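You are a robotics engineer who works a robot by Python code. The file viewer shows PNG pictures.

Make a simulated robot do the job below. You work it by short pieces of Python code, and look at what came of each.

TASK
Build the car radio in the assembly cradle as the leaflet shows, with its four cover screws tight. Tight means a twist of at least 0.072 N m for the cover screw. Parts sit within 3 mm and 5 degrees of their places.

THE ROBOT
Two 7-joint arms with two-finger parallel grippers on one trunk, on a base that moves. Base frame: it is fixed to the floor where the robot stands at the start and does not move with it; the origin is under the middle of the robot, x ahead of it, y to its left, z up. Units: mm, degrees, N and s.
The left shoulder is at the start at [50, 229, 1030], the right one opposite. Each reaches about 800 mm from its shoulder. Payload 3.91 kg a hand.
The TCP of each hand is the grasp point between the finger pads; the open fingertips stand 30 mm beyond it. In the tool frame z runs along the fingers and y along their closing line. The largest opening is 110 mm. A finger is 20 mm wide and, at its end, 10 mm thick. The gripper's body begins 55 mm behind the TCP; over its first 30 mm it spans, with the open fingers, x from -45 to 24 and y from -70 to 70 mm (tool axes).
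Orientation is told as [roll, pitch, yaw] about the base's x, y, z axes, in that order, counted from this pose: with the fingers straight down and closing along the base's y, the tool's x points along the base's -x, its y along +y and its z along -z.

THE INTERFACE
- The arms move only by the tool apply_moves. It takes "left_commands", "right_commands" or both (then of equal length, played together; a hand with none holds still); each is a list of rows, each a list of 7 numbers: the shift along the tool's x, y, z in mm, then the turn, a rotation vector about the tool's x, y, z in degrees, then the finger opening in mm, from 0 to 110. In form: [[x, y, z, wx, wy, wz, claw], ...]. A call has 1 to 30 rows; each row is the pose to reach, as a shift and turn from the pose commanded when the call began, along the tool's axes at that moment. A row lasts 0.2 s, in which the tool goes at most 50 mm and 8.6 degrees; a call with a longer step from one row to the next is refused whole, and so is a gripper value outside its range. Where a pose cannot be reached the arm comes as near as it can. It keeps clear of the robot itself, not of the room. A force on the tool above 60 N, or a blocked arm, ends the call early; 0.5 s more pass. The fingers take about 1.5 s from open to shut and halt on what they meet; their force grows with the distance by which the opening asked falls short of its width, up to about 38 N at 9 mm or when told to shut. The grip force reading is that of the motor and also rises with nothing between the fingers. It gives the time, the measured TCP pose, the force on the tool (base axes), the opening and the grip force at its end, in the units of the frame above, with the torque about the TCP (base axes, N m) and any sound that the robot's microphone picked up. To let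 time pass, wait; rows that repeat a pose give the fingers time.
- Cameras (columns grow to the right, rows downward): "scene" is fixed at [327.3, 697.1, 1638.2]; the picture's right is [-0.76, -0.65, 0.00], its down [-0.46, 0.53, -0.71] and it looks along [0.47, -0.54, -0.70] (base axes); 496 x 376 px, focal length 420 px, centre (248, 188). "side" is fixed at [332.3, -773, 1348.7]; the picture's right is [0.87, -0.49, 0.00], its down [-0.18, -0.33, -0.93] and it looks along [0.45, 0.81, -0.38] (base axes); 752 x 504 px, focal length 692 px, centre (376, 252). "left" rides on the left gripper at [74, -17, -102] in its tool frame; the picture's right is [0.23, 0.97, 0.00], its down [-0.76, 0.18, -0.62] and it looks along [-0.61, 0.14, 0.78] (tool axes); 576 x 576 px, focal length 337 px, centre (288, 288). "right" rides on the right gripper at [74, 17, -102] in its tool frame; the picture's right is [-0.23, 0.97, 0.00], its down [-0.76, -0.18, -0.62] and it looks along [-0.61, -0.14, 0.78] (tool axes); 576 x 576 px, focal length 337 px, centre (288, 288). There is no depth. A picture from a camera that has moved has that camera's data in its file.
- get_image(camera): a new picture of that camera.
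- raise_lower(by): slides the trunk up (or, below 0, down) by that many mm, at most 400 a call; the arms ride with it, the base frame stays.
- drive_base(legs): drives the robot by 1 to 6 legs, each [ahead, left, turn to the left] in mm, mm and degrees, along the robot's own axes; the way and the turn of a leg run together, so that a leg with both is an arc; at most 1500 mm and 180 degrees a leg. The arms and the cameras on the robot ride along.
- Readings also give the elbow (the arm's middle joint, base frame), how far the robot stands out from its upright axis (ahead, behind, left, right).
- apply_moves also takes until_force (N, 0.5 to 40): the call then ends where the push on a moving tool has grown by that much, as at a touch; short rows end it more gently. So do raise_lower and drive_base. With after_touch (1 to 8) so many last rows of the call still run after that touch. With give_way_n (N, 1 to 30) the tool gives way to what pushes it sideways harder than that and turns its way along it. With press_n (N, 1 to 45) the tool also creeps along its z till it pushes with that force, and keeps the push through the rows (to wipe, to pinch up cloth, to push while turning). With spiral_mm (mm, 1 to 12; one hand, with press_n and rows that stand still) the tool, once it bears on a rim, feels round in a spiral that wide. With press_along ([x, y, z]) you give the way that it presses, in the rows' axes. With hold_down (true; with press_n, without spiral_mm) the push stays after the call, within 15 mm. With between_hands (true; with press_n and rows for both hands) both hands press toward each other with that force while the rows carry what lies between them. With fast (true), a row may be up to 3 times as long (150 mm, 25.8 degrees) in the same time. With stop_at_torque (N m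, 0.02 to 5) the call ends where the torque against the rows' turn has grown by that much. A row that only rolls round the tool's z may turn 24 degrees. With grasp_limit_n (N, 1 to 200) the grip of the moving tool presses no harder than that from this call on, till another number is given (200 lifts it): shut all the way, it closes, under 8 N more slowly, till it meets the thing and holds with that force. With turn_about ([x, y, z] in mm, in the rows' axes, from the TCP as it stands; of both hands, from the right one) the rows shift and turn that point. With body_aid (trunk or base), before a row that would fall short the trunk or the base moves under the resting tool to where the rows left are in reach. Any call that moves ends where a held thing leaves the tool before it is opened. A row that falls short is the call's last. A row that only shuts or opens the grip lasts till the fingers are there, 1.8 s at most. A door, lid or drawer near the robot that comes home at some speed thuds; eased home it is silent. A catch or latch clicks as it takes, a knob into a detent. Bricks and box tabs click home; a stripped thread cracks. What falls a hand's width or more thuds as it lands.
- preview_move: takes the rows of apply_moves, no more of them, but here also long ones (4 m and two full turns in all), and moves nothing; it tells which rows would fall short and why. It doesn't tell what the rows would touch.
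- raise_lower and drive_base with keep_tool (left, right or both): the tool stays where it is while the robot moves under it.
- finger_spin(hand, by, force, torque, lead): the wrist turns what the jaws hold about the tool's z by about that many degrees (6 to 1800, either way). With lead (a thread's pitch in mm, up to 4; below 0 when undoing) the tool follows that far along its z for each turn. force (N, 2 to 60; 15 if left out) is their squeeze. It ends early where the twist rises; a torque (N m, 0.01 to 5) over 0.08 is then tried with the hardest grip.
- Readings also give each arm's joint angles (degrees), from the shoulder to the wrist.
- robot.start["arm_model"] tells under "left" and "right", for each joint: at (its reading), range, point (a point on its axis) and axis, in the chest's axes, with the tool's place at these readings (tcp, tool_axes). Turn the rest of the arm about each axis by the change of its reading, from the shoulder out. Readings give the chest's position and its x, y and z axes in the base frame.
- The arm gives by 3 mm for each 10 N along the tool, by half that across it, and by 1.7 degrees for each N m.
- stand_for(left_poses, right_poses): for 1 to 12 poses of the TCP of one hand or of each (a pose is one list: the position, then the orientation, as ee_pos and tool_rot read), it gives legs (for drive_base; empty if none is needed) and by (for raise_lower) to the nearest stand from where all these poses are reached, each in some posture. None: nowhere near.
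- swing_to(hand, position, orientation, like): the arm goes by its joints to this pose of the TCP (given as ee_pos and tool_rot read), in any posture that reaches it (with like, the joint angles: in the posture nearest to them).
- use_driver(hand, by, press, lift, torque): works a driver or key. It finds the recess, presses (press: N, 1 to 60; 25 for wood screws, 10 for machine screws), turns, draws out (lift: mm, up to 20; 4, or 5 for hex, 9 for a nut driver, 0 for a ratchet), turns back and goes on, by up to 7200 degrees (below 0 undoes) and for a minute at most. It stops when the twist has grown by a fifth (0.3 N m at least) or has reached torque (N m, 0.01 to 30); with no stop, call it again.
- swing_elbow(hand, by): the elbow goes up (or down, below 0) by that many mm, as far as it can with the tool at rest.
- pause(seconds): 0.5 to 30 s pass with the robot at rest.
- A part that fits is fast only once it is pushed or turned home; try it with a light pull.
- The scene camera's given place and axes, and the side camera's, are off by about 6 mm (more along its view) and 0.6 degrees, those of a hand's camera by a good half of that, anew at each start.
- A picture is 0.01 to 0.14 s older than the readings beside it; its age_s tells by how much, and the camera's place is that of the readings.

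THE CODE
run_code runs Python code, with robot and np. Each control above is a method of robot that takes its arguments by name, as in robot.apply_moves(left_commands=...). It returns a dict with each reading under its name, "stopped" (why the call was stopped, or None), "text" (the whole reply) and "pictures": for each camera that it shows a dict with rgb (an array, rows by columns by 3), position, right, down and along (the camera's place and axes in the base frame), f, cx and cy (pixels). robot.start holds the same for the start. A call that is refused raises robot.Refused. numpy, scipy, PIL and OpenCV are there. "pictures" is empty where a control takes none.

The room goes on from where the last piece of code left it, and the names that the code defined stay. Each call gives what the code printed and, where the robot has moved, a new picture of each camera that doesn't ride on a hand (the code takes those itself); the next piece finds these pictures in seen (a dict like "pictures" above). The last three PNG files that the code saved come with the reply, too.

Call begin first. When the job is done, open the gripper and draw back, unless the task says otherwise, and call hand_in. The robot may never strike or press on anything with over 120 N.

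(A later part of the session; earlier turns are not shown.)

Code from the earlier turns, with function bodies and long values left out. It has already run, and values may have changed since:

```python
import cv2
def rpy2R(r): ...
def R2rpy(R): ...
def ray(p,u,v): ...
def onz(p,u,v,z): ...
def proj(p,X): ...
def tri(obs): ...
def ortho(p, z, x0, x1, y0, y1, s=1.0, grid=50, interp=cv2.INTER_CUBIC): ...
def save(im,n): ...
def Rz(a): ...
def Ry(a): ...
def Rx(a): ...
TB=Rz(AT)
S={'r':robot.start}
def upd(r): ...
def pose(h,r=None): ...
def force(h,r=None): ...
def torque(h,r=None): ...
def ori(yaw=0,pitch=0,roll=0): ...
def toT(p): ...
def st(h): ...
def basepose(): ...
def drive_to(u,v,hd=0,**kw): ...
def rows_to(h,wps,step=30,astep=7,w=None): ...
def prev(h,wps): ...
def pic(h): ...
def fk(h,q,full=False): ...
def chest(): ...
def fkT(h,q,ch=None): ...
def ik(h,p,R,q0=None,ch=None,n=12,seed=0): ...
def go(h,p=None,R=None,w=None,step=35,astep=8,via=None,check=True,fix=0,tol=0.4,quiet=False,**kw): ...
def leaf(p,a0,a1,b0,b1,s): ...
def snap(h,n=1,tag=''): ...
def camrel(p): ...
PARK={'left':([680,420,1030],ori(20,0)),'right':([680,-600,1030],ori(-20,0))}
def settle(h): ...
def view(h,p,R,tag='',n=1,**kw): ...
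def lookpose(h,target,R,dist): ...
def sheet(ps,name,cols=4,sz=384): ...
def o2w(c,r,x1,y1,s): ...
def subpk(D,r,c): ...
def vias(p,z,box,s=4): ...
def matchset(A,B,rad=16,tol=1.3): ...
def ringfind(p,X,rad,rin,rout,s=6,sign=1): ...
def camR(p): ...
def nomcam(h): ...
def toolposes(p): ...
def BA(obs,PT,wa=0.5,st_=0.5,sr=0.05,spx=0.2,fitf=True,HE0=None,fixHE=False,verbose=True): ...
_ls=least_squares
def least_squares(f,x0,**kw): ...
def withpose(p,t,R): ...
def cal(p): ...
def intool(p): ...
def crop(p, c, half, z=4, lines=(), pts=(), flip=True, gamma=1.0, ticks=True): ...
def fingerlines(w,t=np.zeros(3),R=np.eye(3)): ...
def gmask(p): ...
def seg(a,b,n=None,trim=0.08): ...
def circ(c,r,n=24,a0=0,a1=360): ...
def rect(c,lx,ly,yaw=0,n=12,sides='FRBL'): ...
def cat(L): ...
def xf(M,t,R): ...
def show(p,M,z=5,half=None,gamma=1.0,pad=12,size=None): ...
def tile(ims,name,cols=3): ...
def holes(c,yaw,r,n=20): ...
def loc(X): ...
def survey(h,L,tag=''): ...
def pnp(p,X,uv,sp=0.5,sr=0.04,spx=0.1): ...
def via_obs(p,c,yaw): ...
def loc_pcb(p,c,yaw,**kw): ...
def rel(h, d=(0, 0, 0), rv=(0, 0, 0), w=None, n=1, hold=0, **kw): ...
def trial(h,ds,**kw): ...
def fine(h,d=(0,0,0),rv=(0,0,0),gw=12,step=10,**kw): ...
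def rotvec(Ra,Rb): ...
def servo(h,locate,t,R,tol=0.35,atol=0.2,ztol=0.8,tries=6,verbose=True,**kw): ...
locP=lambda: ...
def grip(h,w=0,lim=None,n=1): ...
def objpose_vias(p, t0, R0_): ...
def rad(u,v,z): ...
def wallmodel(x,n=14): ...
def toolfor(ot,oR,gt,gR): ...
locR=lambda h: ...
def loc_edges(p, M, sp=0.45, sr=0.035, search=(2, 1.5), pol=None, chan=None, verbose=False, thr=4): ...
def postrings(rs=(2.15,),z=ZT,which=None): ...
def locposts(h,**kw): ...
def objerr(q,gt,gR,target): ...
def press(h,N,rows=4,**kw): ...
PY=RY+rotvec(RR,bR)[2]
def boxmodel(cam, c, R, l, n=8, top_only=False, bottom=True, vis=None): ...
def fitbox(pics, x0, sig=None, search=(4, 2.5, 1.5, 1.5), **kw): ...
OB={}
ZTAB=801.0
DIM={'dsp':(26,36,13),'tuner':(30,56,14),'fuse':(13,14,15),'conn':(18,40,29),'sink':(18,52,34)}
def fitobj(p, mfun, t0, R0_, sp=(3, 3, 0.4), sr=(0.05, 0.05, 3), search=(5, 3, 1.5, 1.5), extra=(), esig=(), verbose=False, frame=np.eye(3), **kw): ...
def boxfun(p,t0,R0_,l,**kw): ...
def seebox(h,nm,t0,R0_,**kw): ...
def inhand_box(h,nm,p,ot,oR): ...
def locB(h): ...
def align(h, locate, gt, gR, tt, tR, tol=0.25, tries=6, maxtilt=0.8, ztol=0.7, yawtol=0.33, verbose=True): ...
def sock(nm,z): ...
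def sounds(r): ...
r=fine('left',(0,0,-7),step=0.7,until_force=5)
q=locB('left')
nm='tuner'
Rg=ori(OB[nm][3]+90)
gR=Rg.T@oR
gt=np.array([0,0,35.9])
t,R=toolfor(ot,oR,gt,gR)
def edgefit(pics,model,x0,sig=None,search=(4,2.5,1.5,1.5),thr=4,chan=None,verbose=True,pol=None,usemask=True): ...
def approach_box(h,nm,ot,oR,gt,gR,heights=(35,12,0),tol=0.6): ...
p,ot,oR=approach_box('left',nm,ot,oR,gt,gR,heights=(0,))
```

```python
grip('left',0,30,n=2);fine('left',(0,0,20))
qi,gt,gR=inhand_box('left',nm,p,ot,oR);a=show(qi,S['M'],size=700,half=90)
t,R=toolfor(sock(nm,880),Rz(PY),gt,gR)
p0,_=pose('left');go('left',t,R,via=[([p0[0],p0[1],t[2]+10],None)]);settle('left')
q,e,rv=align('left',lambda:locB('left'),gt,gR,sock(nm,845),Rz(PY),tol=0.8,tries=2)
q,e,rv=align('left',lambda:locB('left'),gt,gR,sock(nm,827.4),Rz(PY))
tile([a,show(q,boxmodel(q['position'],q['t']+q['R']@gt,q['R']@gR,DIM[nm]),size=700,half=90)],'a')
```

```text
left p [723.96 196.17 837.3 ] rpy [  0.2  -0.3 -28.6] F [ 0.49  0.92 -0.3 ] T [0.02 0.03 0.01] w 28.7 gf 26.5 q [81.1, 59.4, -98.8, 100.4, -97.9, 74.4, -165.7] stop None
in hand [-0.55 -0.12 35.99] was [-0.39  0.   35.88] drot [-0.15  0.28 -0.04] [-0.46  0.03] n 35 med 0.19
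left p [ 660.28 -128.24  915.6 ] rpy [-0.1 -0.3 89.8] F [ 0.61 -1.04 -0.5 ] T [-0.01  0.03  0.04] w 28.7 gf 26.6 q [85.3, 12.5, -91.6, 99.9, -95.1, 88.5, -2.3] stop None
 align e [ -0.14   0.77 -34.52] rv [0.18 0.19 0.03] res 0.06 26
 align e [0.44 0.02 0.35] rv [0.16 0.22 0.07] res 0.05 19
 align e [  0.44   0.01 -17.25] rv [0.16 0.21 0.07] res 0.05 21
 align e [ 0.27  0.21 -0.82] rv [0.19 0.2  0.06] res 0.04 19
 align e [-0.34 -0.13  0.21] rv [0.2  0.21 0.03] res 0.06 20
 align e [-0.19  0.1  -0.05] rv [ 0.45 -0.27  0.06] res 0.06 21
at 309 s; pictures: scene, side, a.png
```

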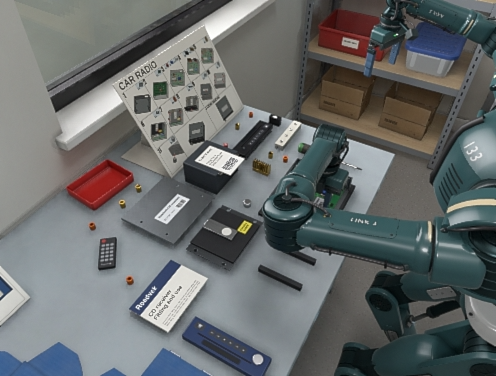

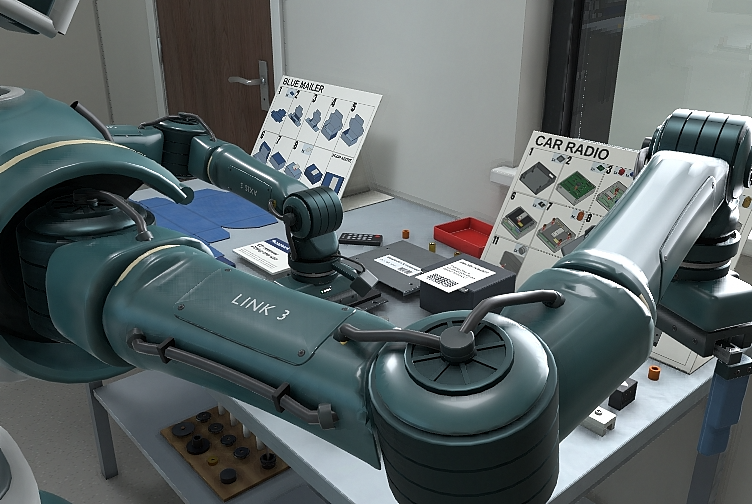

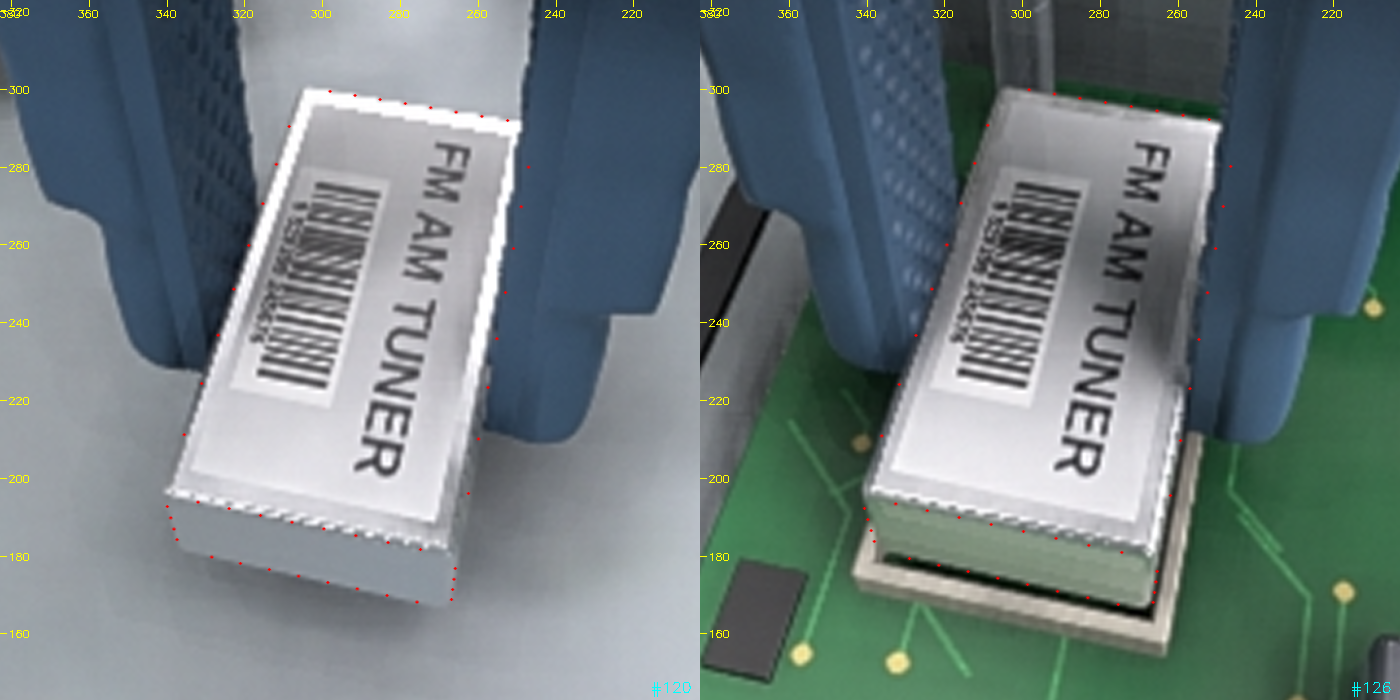

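```python
def seat(h,nm,gt,gR,dz=7.5,wopen=8,N=10):
    r=fine(h,(0,0,-dz),step=0.75,until_force=5);st(h);sounds(r)
    q=locB(h);e=q['t']+q['R']@gt-sock(nm,821);print('seat',e,rotvec(Rz(PY),q['R']@gR))
    save(show(q,boxmodel(q['position'],q['t']+q['R']@gt,q['R']@gR,DIM[nm]),size=700,half=90),'a')
    if e[2]<1.2:
        press(h,N);grip(h,S['r'][h+'_width']+wopen);fine(h,(0,0,70));return True
    return False
seat('left',nm,gt,gR)
```

```text
left p [ 660.85 -128.46  857.4 ] rpy [ 0.2 -0.4 89.7] F [-0.37  0.69  3.4 ] T [ 0.13 -0.03  0.  ] w 28.7 gf 27.2 q [79.9, 12.1, -96.1, 97.3, -100.7, 83.5, -3.4] stop None
['heard: snap']
seat [ 0.09 -0.06  0.35] [-0.27  0.14 -0.05]
left p [ 660.85 -128.46  857.3 ] rpy [ 0.2 -0.4 89.7] F [-1.39  3.24  9.4 ] T [ 0.12 -0.03 -0.02] w 28.7 gf 26.3 q [79.9, 12.1, -96.1, 97.2, -100.7, 83.5, -3.5] stop None
[]
left p [ 660.75 -128.44  857.4 ] rpy [ 0.2 -0.4 89.7] F [-1.29  0.16  0.6 ] T [ 0.02 -0.02 -0.03] w 36.7 gf 0.1 q [79.9, 12.1, -96.1, 97.4, -100.7, 83.6, -3.3] stop None
at 315 s; pictures: scene, side, a.png
```

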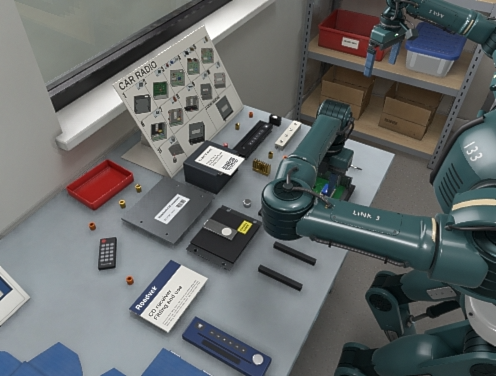

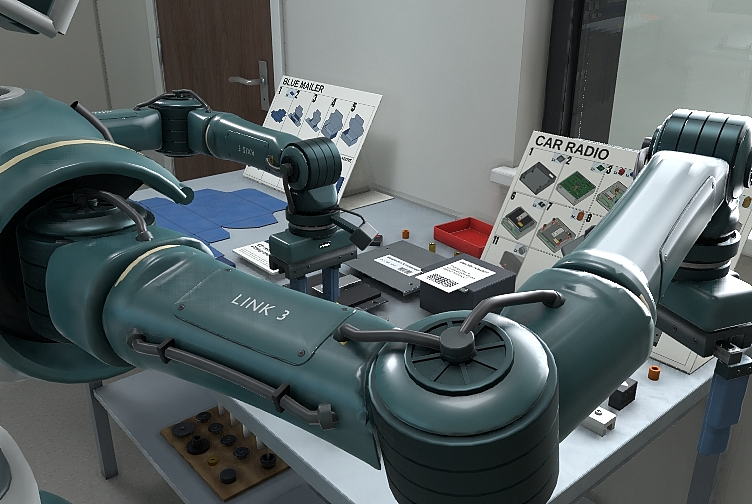

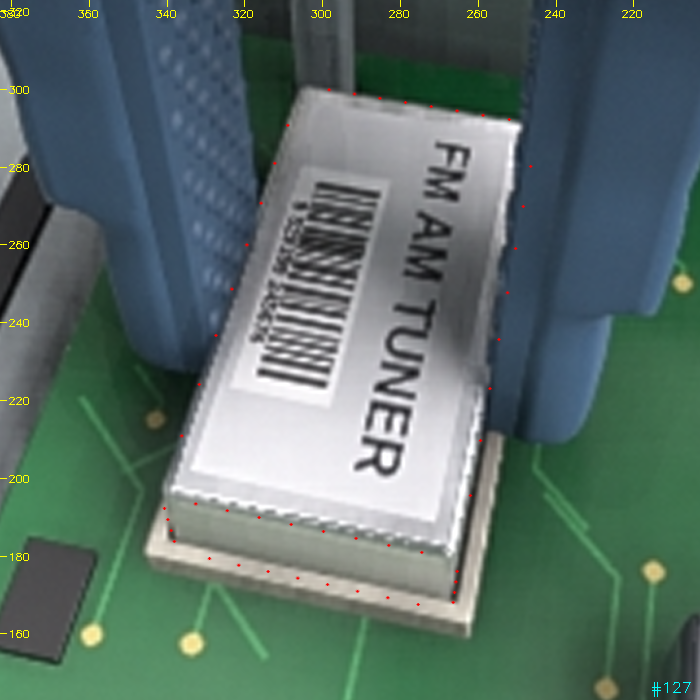

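```python
go('left',*PARK['left'],via=[([680,-50,990],ori(60))])
def bp(p,R): return [*map(float,TB@np.array(p,float)),*map(float,R2rpy(TB@R))]
def stand(**kw):
    r=robot.stand_for(**{h+'_poses':[bp(*x) for x in L] for h,L in kw.items()})
    b=basepose()
    if r.get('legs') is None: print('none',r['text']);return
    for l in r['legs']:
        d=Rz(b[2])@[l[0],l[1],0];b=b+[d[0],d[1],l[2]]
    print(r['text'].replace('\n',' '),'->',b)
    return r
print(basepose(),chest()[0])
fz=([1017,-246,837],ori(39.4));cn=([942,-438,845],ori(0));s1=([1036,-350,840],ori(0));s2=([1031,-436,840],ori(0));cr=([718,-124,857],ori(0))
stand(right=[fz]);stand(right=[fz,cr]);stand(right=[fz,cn,s1,s2]);stand(right=[fz,cn,s1,s2,cr])
stand(left=[([1140,40,840],ori(0,-20))]);stand(left=[([1140,40,840],ori(0,-10))]);stand(left=[([1140,200,840],ori(0,-20))])
X,_=tri([(cal(10),576-(1290-1152)*1.5,576-(555-384)*1.5),(cal(9),576-(1012-768)*1.5,576-(550-384)*1.5)]);print(X,_)
save(np.hstack([crop(cal(i),(288,288),288,1.3) for i in (9,10)]),'a')
```

```text
left p [ 675.61  419.84 1030.  ] rpy [ 0.   0.2 20.3] F [-0.27  0.16  1.1 ] T [ 0.03  0.   -0.02] w 36.7 gf 0.1 q [88.7, 82.7, -75.2, 87.5, -90.6, 103.7, -154.5] stop None
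[ 272.22 -106.51   -0.3 ] [ 270.42 -105.33 1145.4 ]
legs: [[0.0, 0.0, 60.0]] by: -100.0 -> [ 272.22 -106.51   59.7 ]
legs: [[0.0, 0.0, 60.0]] by: -100.0 -> [ 272.22 -106.51   59.7 ]
legs: [[0.0, -150.0, 0.0], [0.0, 0.0, 60.0]] by: -100.0 -> [ 271.43 -256.51   59.7 ]
legs: [[0.0, -150.0, 0.0], [0.0, 0.0, 60.0]] by: -100.0 -> [ 271.43 -256.51   59.7 ]
legs: [[0.0, 75.0, 0.0], [0.0, 0.0, -60.0]] by: -100.0 -> [272.61 -31.51 -60.3 ]
none legs: None
by: None
legs: [[0.0, 225.0, 0.0], [0.0, 0.0, -60.0]] by: -100.0 -> [273.4  118.49 -60.3 ]
[ 273.22 -243.2   589.46] [[0.4, 3.3], [1.5, -3.0]]
at 319 s; pictures: scene, side, a.png
```

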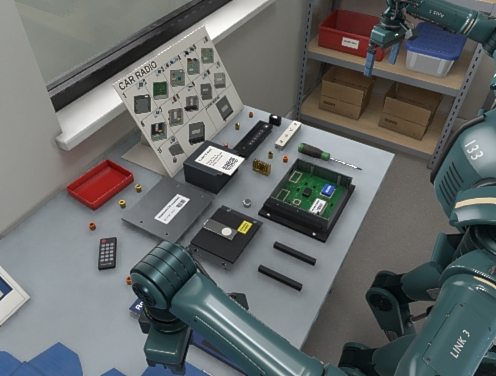

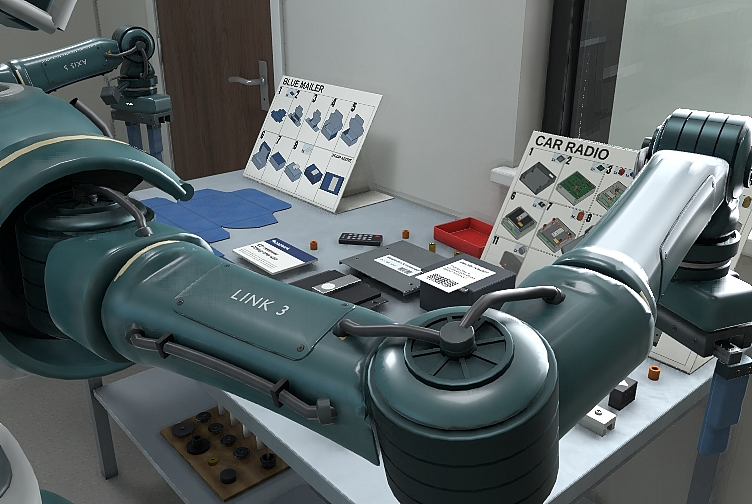

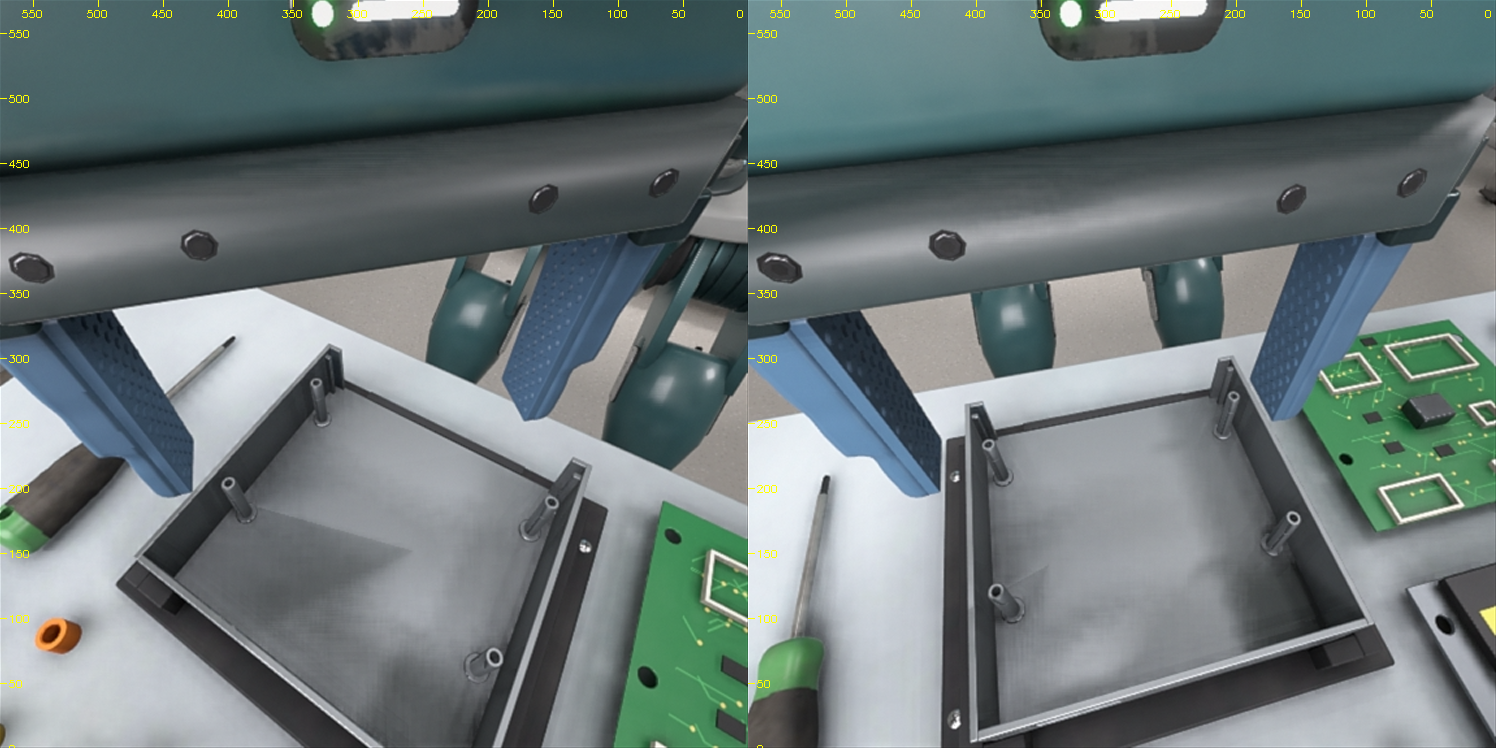

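```python
go('right',[690,-480,1040],ori(-20),w=30)
r=drive_to(258,-256,55);print(r['text'])
```

```text
right p [ 688.07 -479.15 1042.3 ] rpy [ -0.1  -0.2 -20. ] F [ 0.2  -0.04 -0.4 ] T [-0.01  0.01 -0.02] w 30.0 gf 0.0 q [87.2, 70.8, -70.6, 104.6, -86.9, 106.3, -126.2] stop None
base [ 258.79 -253.04   54.4 ] None
clock: 324.3
left_ee_pos: [-16.5, 386.0, 1029.4]
left_tool_rot: [0.1, 0.2, 86.5]
left_ft_force: [-0.7, 0.2, 0.2]
left_wrist_torque: [0.0, -0.02, -0.01]
left_width: 36.7
left_gripper_force: 0.1
left_joint angles: [88.7, 82.8, -75.2, 87.7, -90.7, 103.6, -154.4]
left_elbow: [-141.4, 121.8, 1146.6]
right_ee_pos: [812.8, 30.7, 1041.6]
right_tool_rot: [0.0, -0.2, 46.1]
right_ft_force: [0.1, -0.2, 0.2]
right_wrist_torque: [-0.03, -0.03, -0.01]
right_width: 30.0
right_gripper_force: 0.0
right_joint angles: [87.2, 70.8, -70.7, 104.5, -86.8, 106.3, -126.3]
right_elbow: [842.3, -254.2, 1147.2]
trunk travel left (down, up): [-365.0, 138.0]
robot x, y, heading: [303.7, -196.9, 65.8]
stands out: [467.0, 295.0, 591.0, 581.0]
chest position: [303.0, -197.0, 1146.1]
chest axes: [[0.4122, 0.9111, 0.0], [-0.9111, 0.4122, -0.0002], [-0.0002, 0.0001, 1.0]]
at 324 s; pictures: scene, side
```

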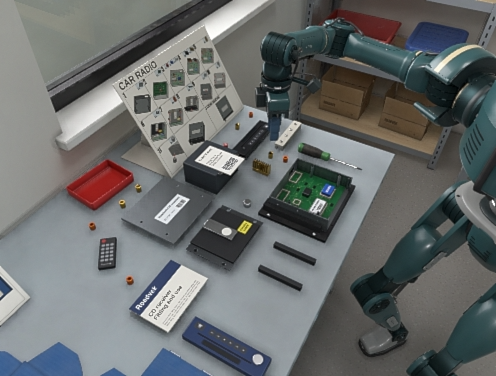

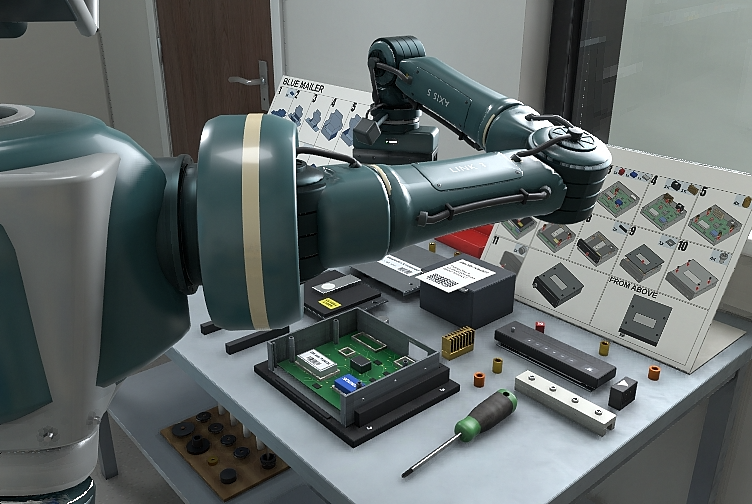

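```python
nm='fuse';ot=np.r_[OB[nm][:2],ZTAB];oR=Rz(OB[nm][3])
Rg=ori(OB[nm][3]-90);gR=Rg.T@oR;gt=np.array([0,0,36.2])
t,R=toolfor(ot,oR,gt,gR)
go('right',t+[0,0,60],R,w=30,via=[([920,-260,1000],ori(-20)),(t+[0,0,110],R)]);settle('right')
p,ot,oR=seebox('right',nm,ot,oR,search=(3,1.5,1.5),sp=(1.5,1.5,.4),sr=(.05,.05,2))
save(show(p,S['M'],size=700,half=60),'a')
```

```text
right p [1015.75 -244.8   899.2 ] rpy [  0.   -0.1 -50.6] F [-0.84  0.37  0.  ] T [-0.   -0.01 -0.01] w 30.0 gf 0.1 q [73.6, 70.6, -77.0, 56.1, -93.3, 85.0, -90.2] stop None
fuse [1016.79 -245.58  800.95] yaw 38.84 [-0.73 -0.01] n 48 med 0.14
at 328 s; pictures: scene, side, a.png
```

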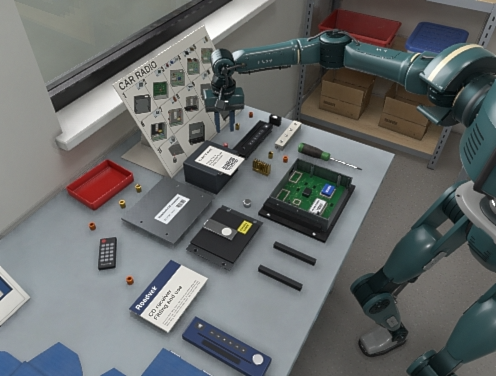

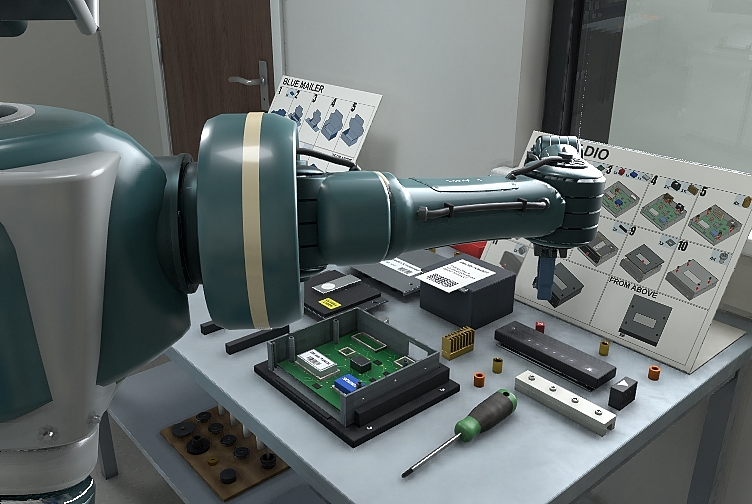

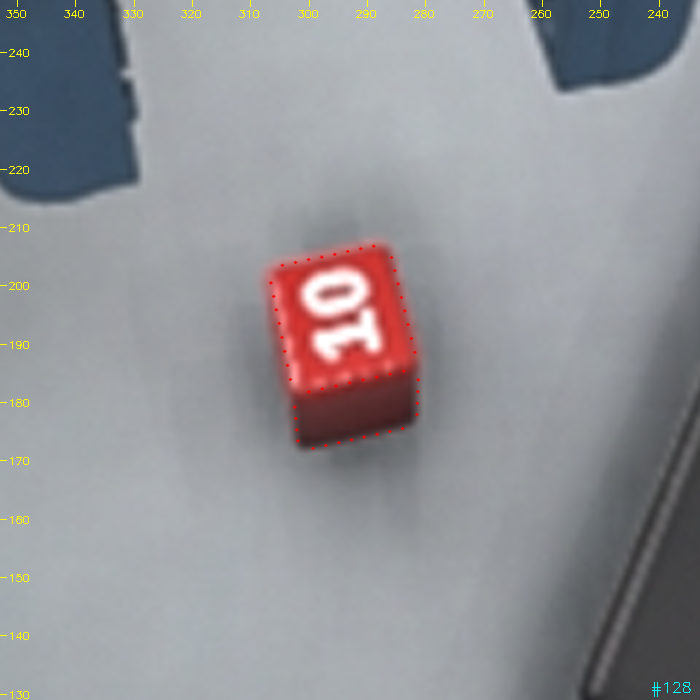

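```python
ot[2]=ZTAB
p,ot,oR=approach_box('right',nm,ot,oR,gt,gR,heights=(20,0));a0=show(p,S['M'],size=600,half=50)
grip('right',0,25,n=2);fine('right',(0,0,40))
qi,gt,gR=inhand_box('right',nm,p,ot,oR);a=show(qi,S['M'],size=600,half=50)
tile([a0,a],'a')
```

```text
fuse [1016.79 -245.58  800.95] yaw 38.76 [-0.73 -0.01] n 48 med 0.15
fuse [1016.43 -244.6   800.84] yaw 38.85 [-0.81 -0.04] n 48 med 0.18
fuse [1016.92 -246.1   801.02] yaw 39.07 [-0.54 -0.08] n 48 med 0.30
fuse [1016.5  -245.64  800.91] yaw 39.25 [-0.61 -0.08] n 48 med 0.23
left over [ 0.26  0.44 -0.73] [-0.14  0.    0.52]
right p [1016.38 -247.27  837.3 ] rpy [  0.1   0.1 -50.9] F [-0.43 -0.12 -0.1 ] T [ 0.06 -0.   -0.02] w 12.1 gf 20.9 q [66.3, 67.7, -77.7, 51.5, -90.8, 76.9, -92.0] stop None
in hand [ 0.06  0.   36.98] was [ 0.12  0.   36.93] drot [-0.02  0.04  0.04] [-0.8  -0.02] n 19 med 0.18
at 334 s; pictures: scene, side, a.png
```

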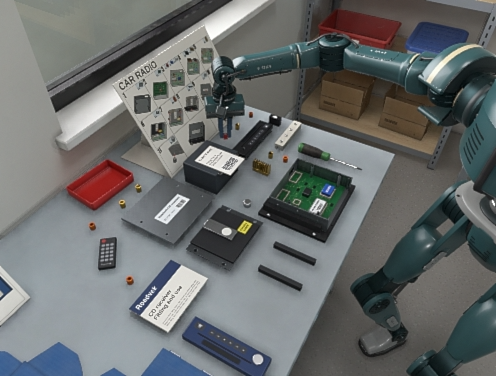

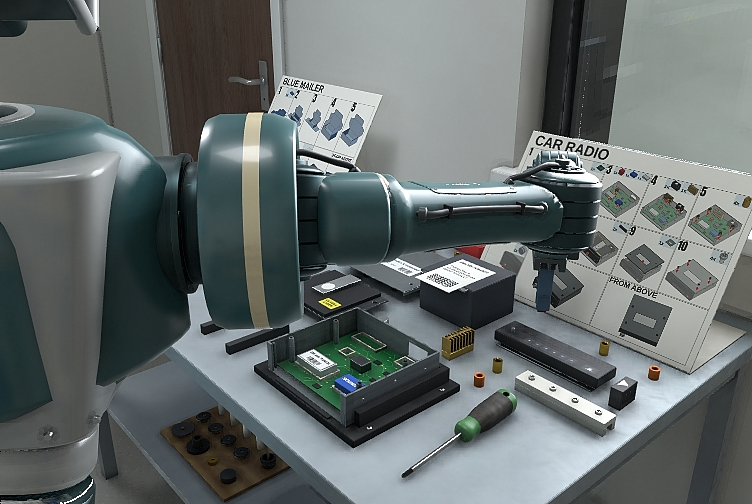

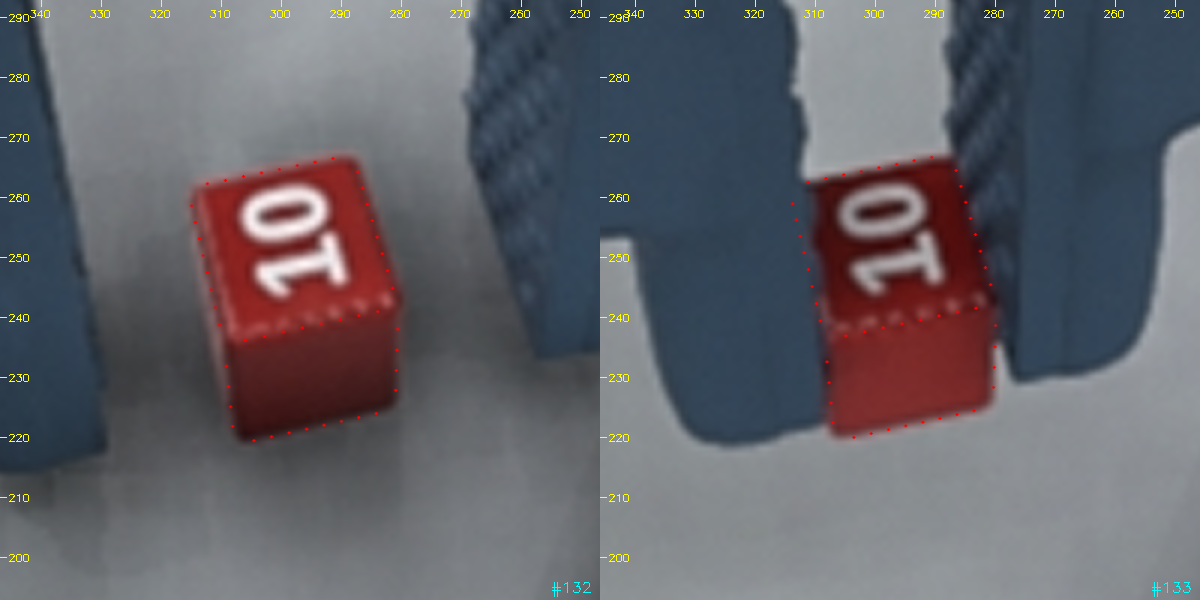

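```python
t,R=toolfor(sock(nm,885),Rz(PY),gt,gR)
p0,_=pose('right');go('right',t,R,via=[([p0[0]-10,p0[1],950],None),([t[0],t[1],950],R)]);settle('right')
q,e,rv=align('right',lambda:locB('right'),gt,gR,sock(nm,845),Rz(PY),tol=0.8,tries=2,yawtol=0.6)
q,e,rv=align('right',lambda:locB('right'),gt,gR,sock(nm,827.4),Rz(PY),yawtol=0.6)
save(show(q,boxmodel(q['position'],q['t']+q['R']@gt,q['R']@gR,DIM[nm]),size=700,half=60),'a')
```

```text
right p [ 718.22 -120.13  921.8 ] rpy [ -0.1  -0.3 -90.8] F [ 0.57 -0.73 -0.2 ] T [ 0.01 -0.01  0.01] w 12.1 gf 20.4 q [72.3, 69.5, -76.4, 120.4, -96.6, 90.8, 15.1] stop None
 align e [ -0.65  -5.05 -40.5 ] rv [ 0.43 -0.16  0.49] res 0.04 16
 align e [-0.43 -0.26 -0.12] rv [ 0.07 -0.43  0.04] res 0.06 13
 align e [ -0.44  -0.27 -17.74] rv [ 0.07 -0.43  0.04] res 0.06 13
 align e [ 0.27 -0.31 -0.34] rv [-0.28  0.03  0.02] res 0.04 11
 align e [-0.29  0.75 -0.26] rv [0.2  0.27 0.03] res 0.14 12
 align e [ 0.25 -0.28 -0.23] rv [0.21 0.26 0.03] res 0.04 11
 align e [-0.17 -0.13 -0.2 ] rv [0.71 0.95 0.06] res 0.03 11
 align e [ 0.91  0.2  -0.34] rv [0.07 0.03 0.07] res 0.03 11
 align e [-0.5  -0.27 -0.13] rv [0.11 0.04 0.04] res 0.04 11
at 344 s; pictures: scene, side, a.png
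```

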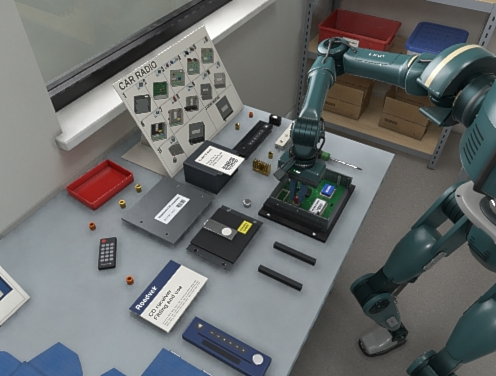

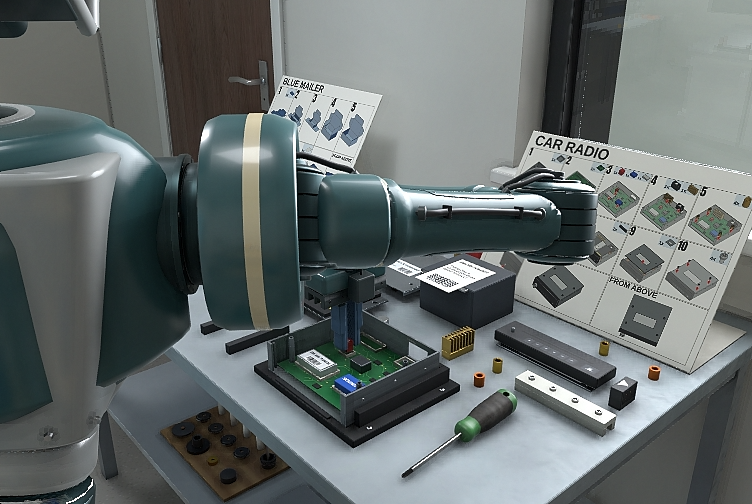

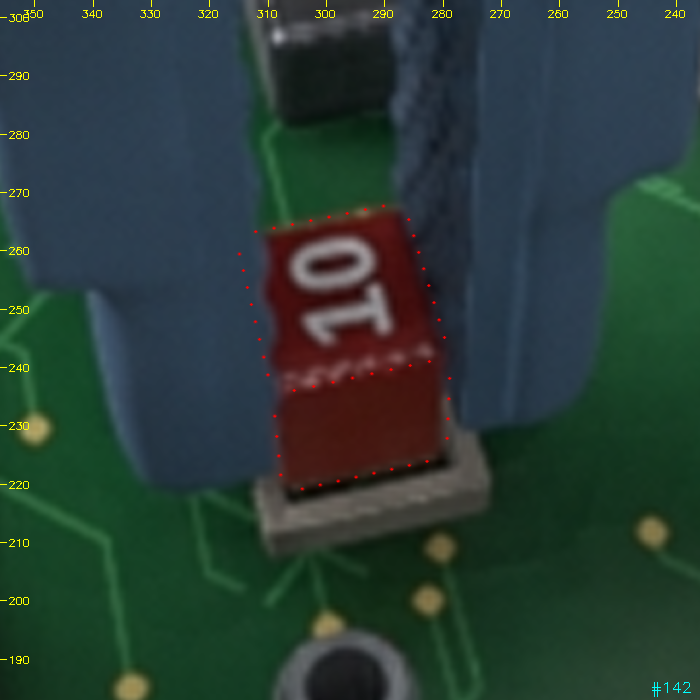

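```python
q,e,rv=align('right',lambda:locB('right'),gt,gR,sock(nm,827.4),Rz(PY),yawtol=0.6,maxtilt=1.3,tol=0.3)
if np.hypot(*e[:2])<0.4: print(seat('right',nm,gt,gR,dz=7.7,N=8))
```

```text
align e [-0.5  -0.27 -0.13] rv [0.11 0.04 0.04] res 0.04 11
 align e [ 0.25 -0.04 -0.25] rv [0.07 0.1  0.06] res 0.03 11
right p [ 717.96 -123.45  859.  ] rpy [  0.1   0.  -90.4] F [-0.1  -2.53  3.4 ] T [ 0.    0.02 -0.02] w 12.0 gf 21.1 q [64.6, 69.2, -80.1, 118.7, -104.6, 82.2, 14.4] stop None
['heard: snap']
seat [-0.17 -0.23  0.09] [-0.08 -0.02 -0.08]
right p [ 717.96 -123.45  859.  ] rpy [  0.1   0.  -90.4] F [-0.47 -2.35  7.4 ] T [-0.03  0.01 -0.04] w 12.0 gf 20.9 q [64.5, 69.2, -80.0, 118.7, -104.7, 82.2, 14.4] stop None
[]
right p [ 717.94 -123.54  859.1 ] rpy [  0.1   0.  -90.4] F [-0.16  0.75  0.7 ] T [ 0.01  0.01 -0.02] w 19.7 gf 0.2 q [64.5, 69.3, -80.0, 118.8, -104.6, 82.2, 14.4] stop None
True
at 351 s; pictures: scene, side, a.png
```

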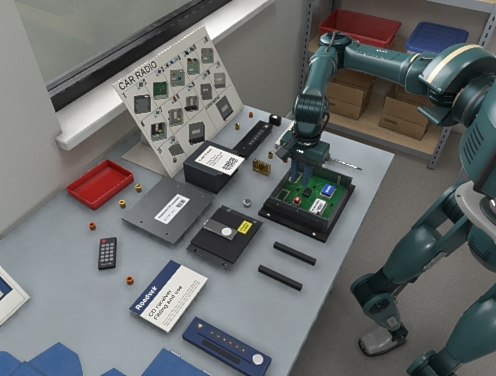

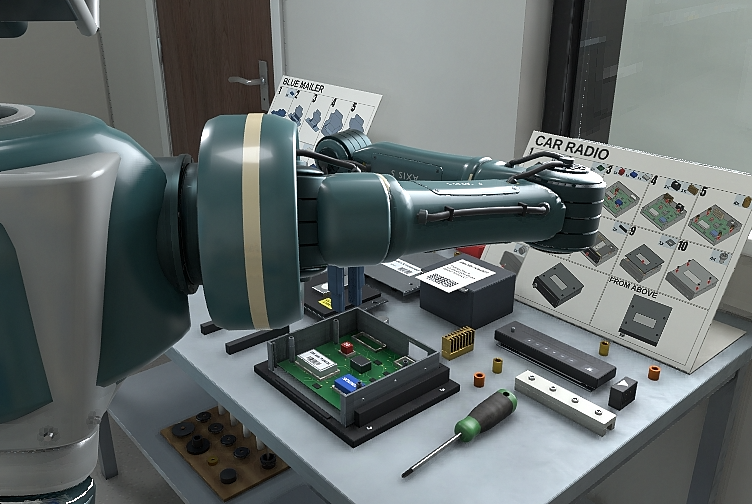

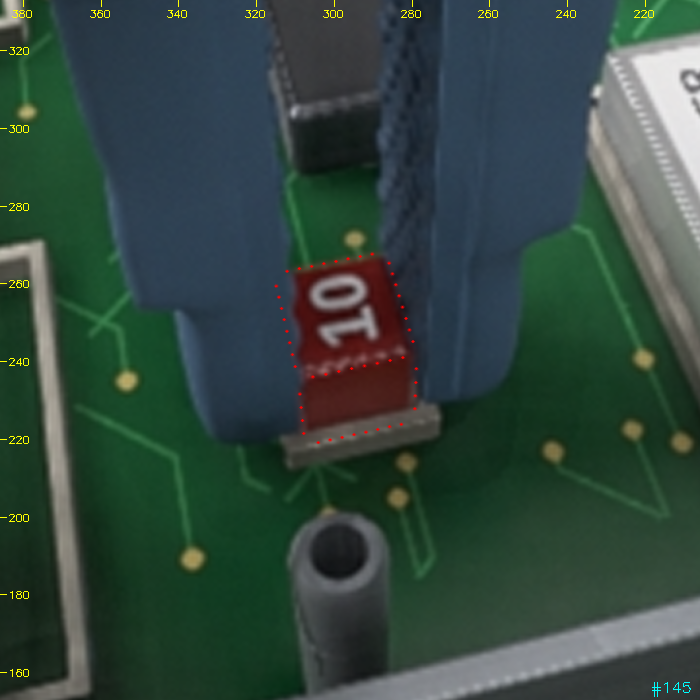

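```python
nm='conn';ot=np.r_[OB[nm][:2],ZTAB];oR=Rz(OB[nm][3])
Rg=ori(OB[nm][3]);gR=Rg.T@oR;gt=np.array([0,0,48.])
t,R=toolfor(ot,oR,gt,gR)
go('right',t+[0,0,55],R,w=54,via=[([760,-200,960],None),(t+[0,0,110],R)]);settle('right')
p,ot,oR=seebox('right',nm,ot,oR,search=(3,1.5,1.5),sp=(1.5,1.5,.4),sr=(.05,.05,2));a=show(p,S['M'],size=600,half=70);ot[2]=ZTAB
p,ot,oR=approach_box('right',nm,ot,oR,gt,gR,heights=(20,0));a0=show(p,S['M'],size=600,half=80)
tile([a,a0],'a')
```

```text
right p [ 946.85 -436.77  903.4 ] rpy [ -0.2   0.  -88.7] F [ 0.06 -0.22 -1.  ] T [ 0.03 -0.01 -0.01] w 54.0 gf 0.1 q [67.6, 104.7, -84.6, 82.0, -81.8, 74.8, -60.5] stop None
conn [ 941.75 -438.44  801.07] yaw -88.41 [-0.56 -0.01] n 48 med 0.16
conn [ 941.74 -438.44  801.07] yaw -88.39 [-0.57 -0.01] n 48 med 0.15
conn [ 942.05 -438.27  801.05] yaw -88.40 [-0.58 -0.05] n 48 med 0.15
conn [ 942.09 -438.1   800.97] yaw -88.42 [-0.61 -0.09] n 48 med 0.16
left over [-0.17  0.09  0.14] [-0.31  0.34 -0.28]
at 358 s; pictures: scene, side, a.png
```

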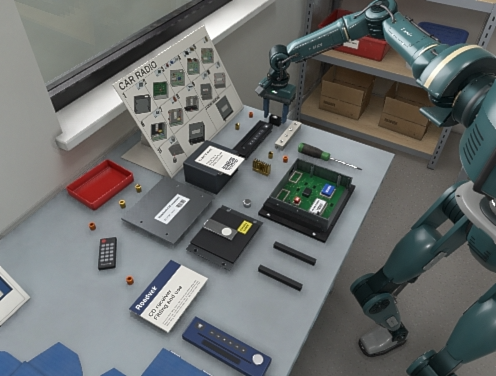

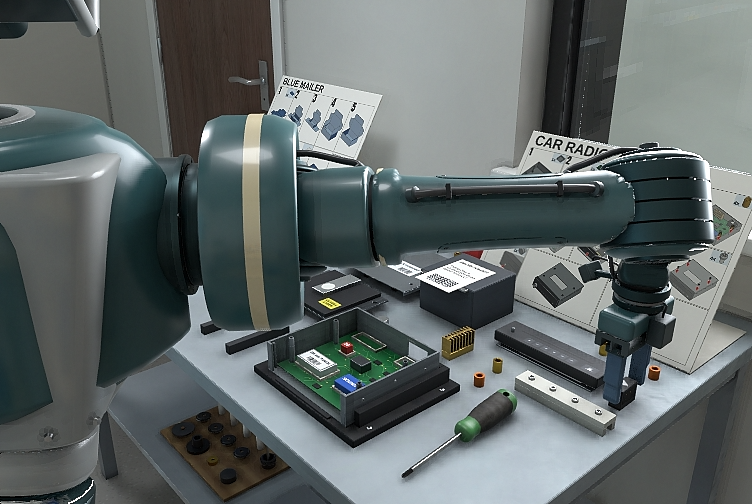

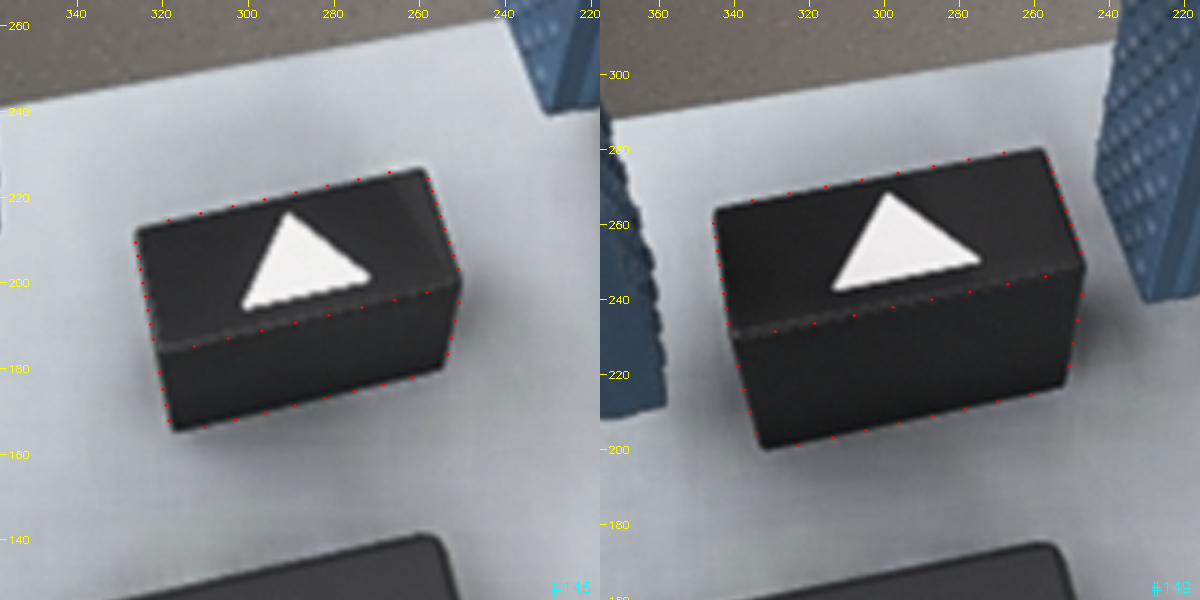

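```python
b=cv2.resize(seen['side']['rgb'][360:430,590:660],None,fx=8,fy=8,interpolation=cv2.INTER_CUBIC)
grip('right',0,30,n=2);fine('right',(0,0,40))
qi,gt,gR=inhand_box('right',nm,p,ot,oR);a=show(qi,S['M'],size=560,half=80)
t,R=toolfor(sock(nm,880),Rz(PY),gt,gR)
p0,_=pose('right');go('right',t,R,via=[([p0[0]-10,p0[1],950],None),([t[0],t[1],950],R)]);settle('right')
q,e,rv=align('right',lambda:locB('right'),gt,gR,sock(nm,866),Rz(PY),tol=0.8,tries=2)
tile([a,b,show(q,boxmodel(q['position'],q['t']+q['R']@gt,q['R']@gR,DIM[nm]),size=560,half=150)],'a')
```

```text
right p [ 941.91 -438.02  849.1 ] rpy [  0.4  -0.1 -88.3] F [-0.02 -0.1   0.2 ] T [-0.01  0.03  0.01] w 38.8 gf 27.2 q [64.1, 102.4, -91.5, 81.2, -80.0, 64.1, -60.9] stop None
in hand [ 0.33 -0.03 47.95] was [-0.15  0.   47.85] drot [ 0.06  0.19 -0.11] [-0.77  0.03] n 27 med 0.10
right p [ 762.21 -212.65  923.9 ] rpy [0.6 0.7 0.3] F [-0.57 -1.31  0.1 ] T [0.   0.   0.04] w 38.8 gf 27.0 q [61.9, 90.3, -68.2, 124.3, -92.9, 84.0, -92.0] stop None
 align e [  2.     0.17 -10.36] rv [-0.25 -0.45  0.08] res 0.03 20
 align e [ 0.23 -0.2   0.6 ] rv [-0.15  0.3   0.14] res 0.04 19
at 365 s; pictures: scene, side, a.png
```

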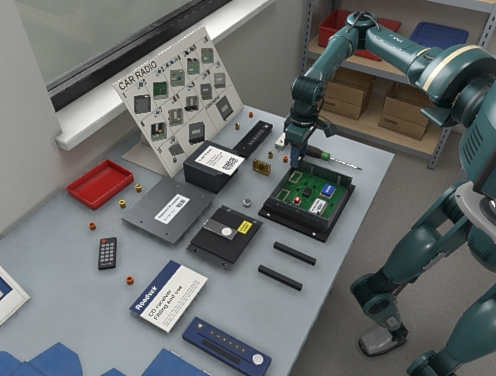

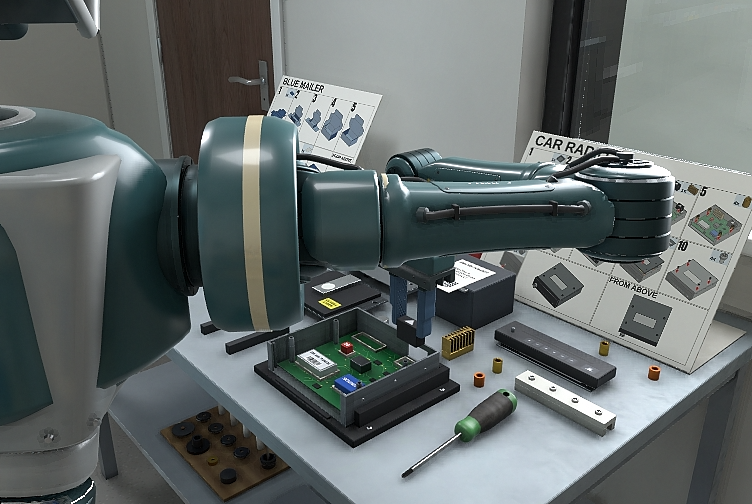

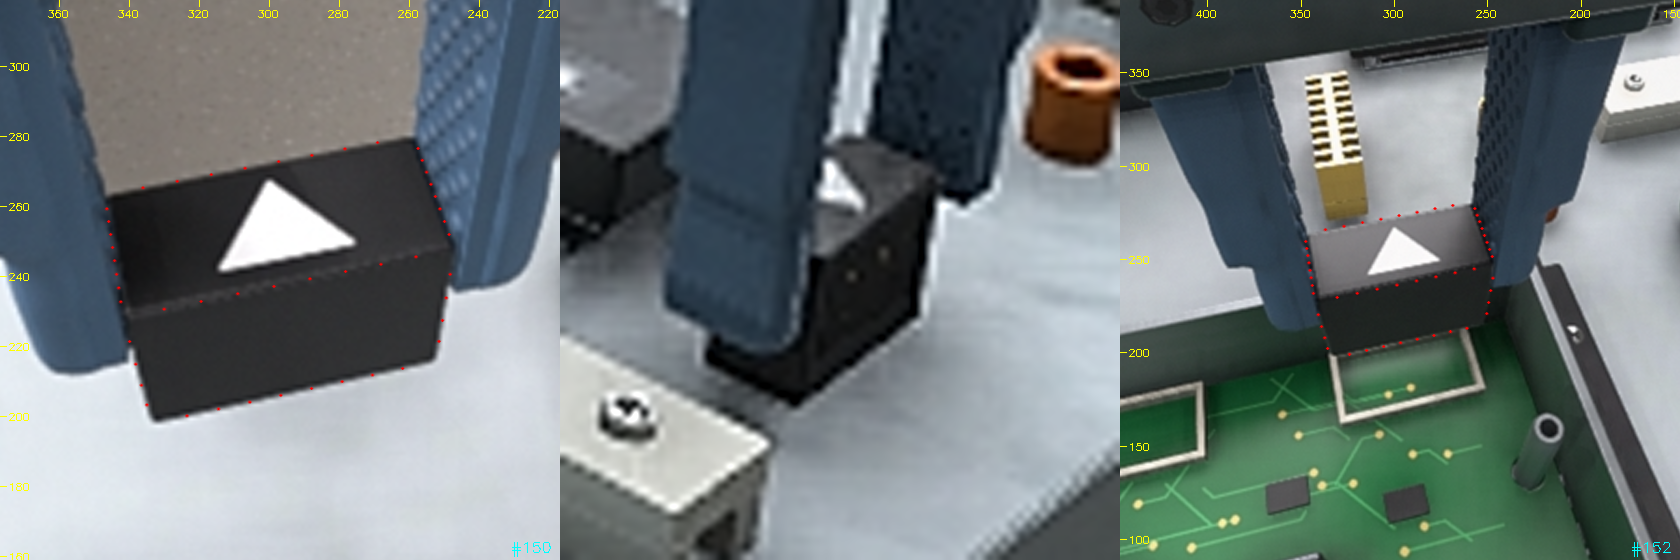

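```python
q,e,rv=align('right',lambda:locB('right'),gt,gR,sock(nm,840),Rz(PY),tol=0.8,tries=2)
q,e,rv=align('right',lambda:locB('right'),gt,gR,sock(nm,827.4),Rz(PY),maxtilt=0.9,tol=0.3,tries=8)
save(show(q,boxmodel(q['position'],q['t']+q['R']@gt,q['R']@gR,DIM[nm]),size=700,half=90),'b')
if np.hypot(*e[:2])<0.35: print(seat('right',nm,gt,gR,dz=7.7,N=10,wopen=6))
```

```text
align e [  0.24  -0.2  -25.42] rv [-0.15  0.3   0.14] res 0.03 19
 align e [ 0.2   0.24 -0.2 ] rv [-0.21  0.26  0.12] res 0.04 19
 align e [  0.2    0.24 -12.81] rv [-0.2   0.26  0.12] res 0.04 19
 align e [-0.22  0.   -0.23] rv [-0.13  0.29  0.11] res 0.08 20
right p [ 762.46 -211.89  869.4 ] rpy [ 0.4 -0.1  0.2] F [0.02 0.61 3.4 ] T [-0.08  0.09 -0.02] w 38.8 gf 26.3 q [55.9, 87.9, -72.5, 122.1, -100.1, 76.2, -90.8] stop None
['heard: snap']
seat [-0.16  0.11  0.43] [-0.02 -0.19 -0.12]
right p [ 762.46 -211.89  869.3 ] rpy [ 0.3 -0.2  0.2] F [-0.2  -0.98  9.2 ] T [-0.16  0.12 -0.01] w 38.8 gf 27.4 q [55.8, 87.8, -72.5, 122.0, -100.2, 76.3, -90.8] stop None
[]
right p [ 762.36 -211.87  869.4 ] rpy [ 0.3 -0.1  0.2] F [ 0.75  0.16 -0.4 ] T [0.03 0.01 0.01] w 44.8 gf 0.2 q [55.8, 87.8, -72.4, 122.1, -100.2, 76.4, -90.7] stop None
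True
at 374 s; pictures: scene, side, b.png, a.png
```

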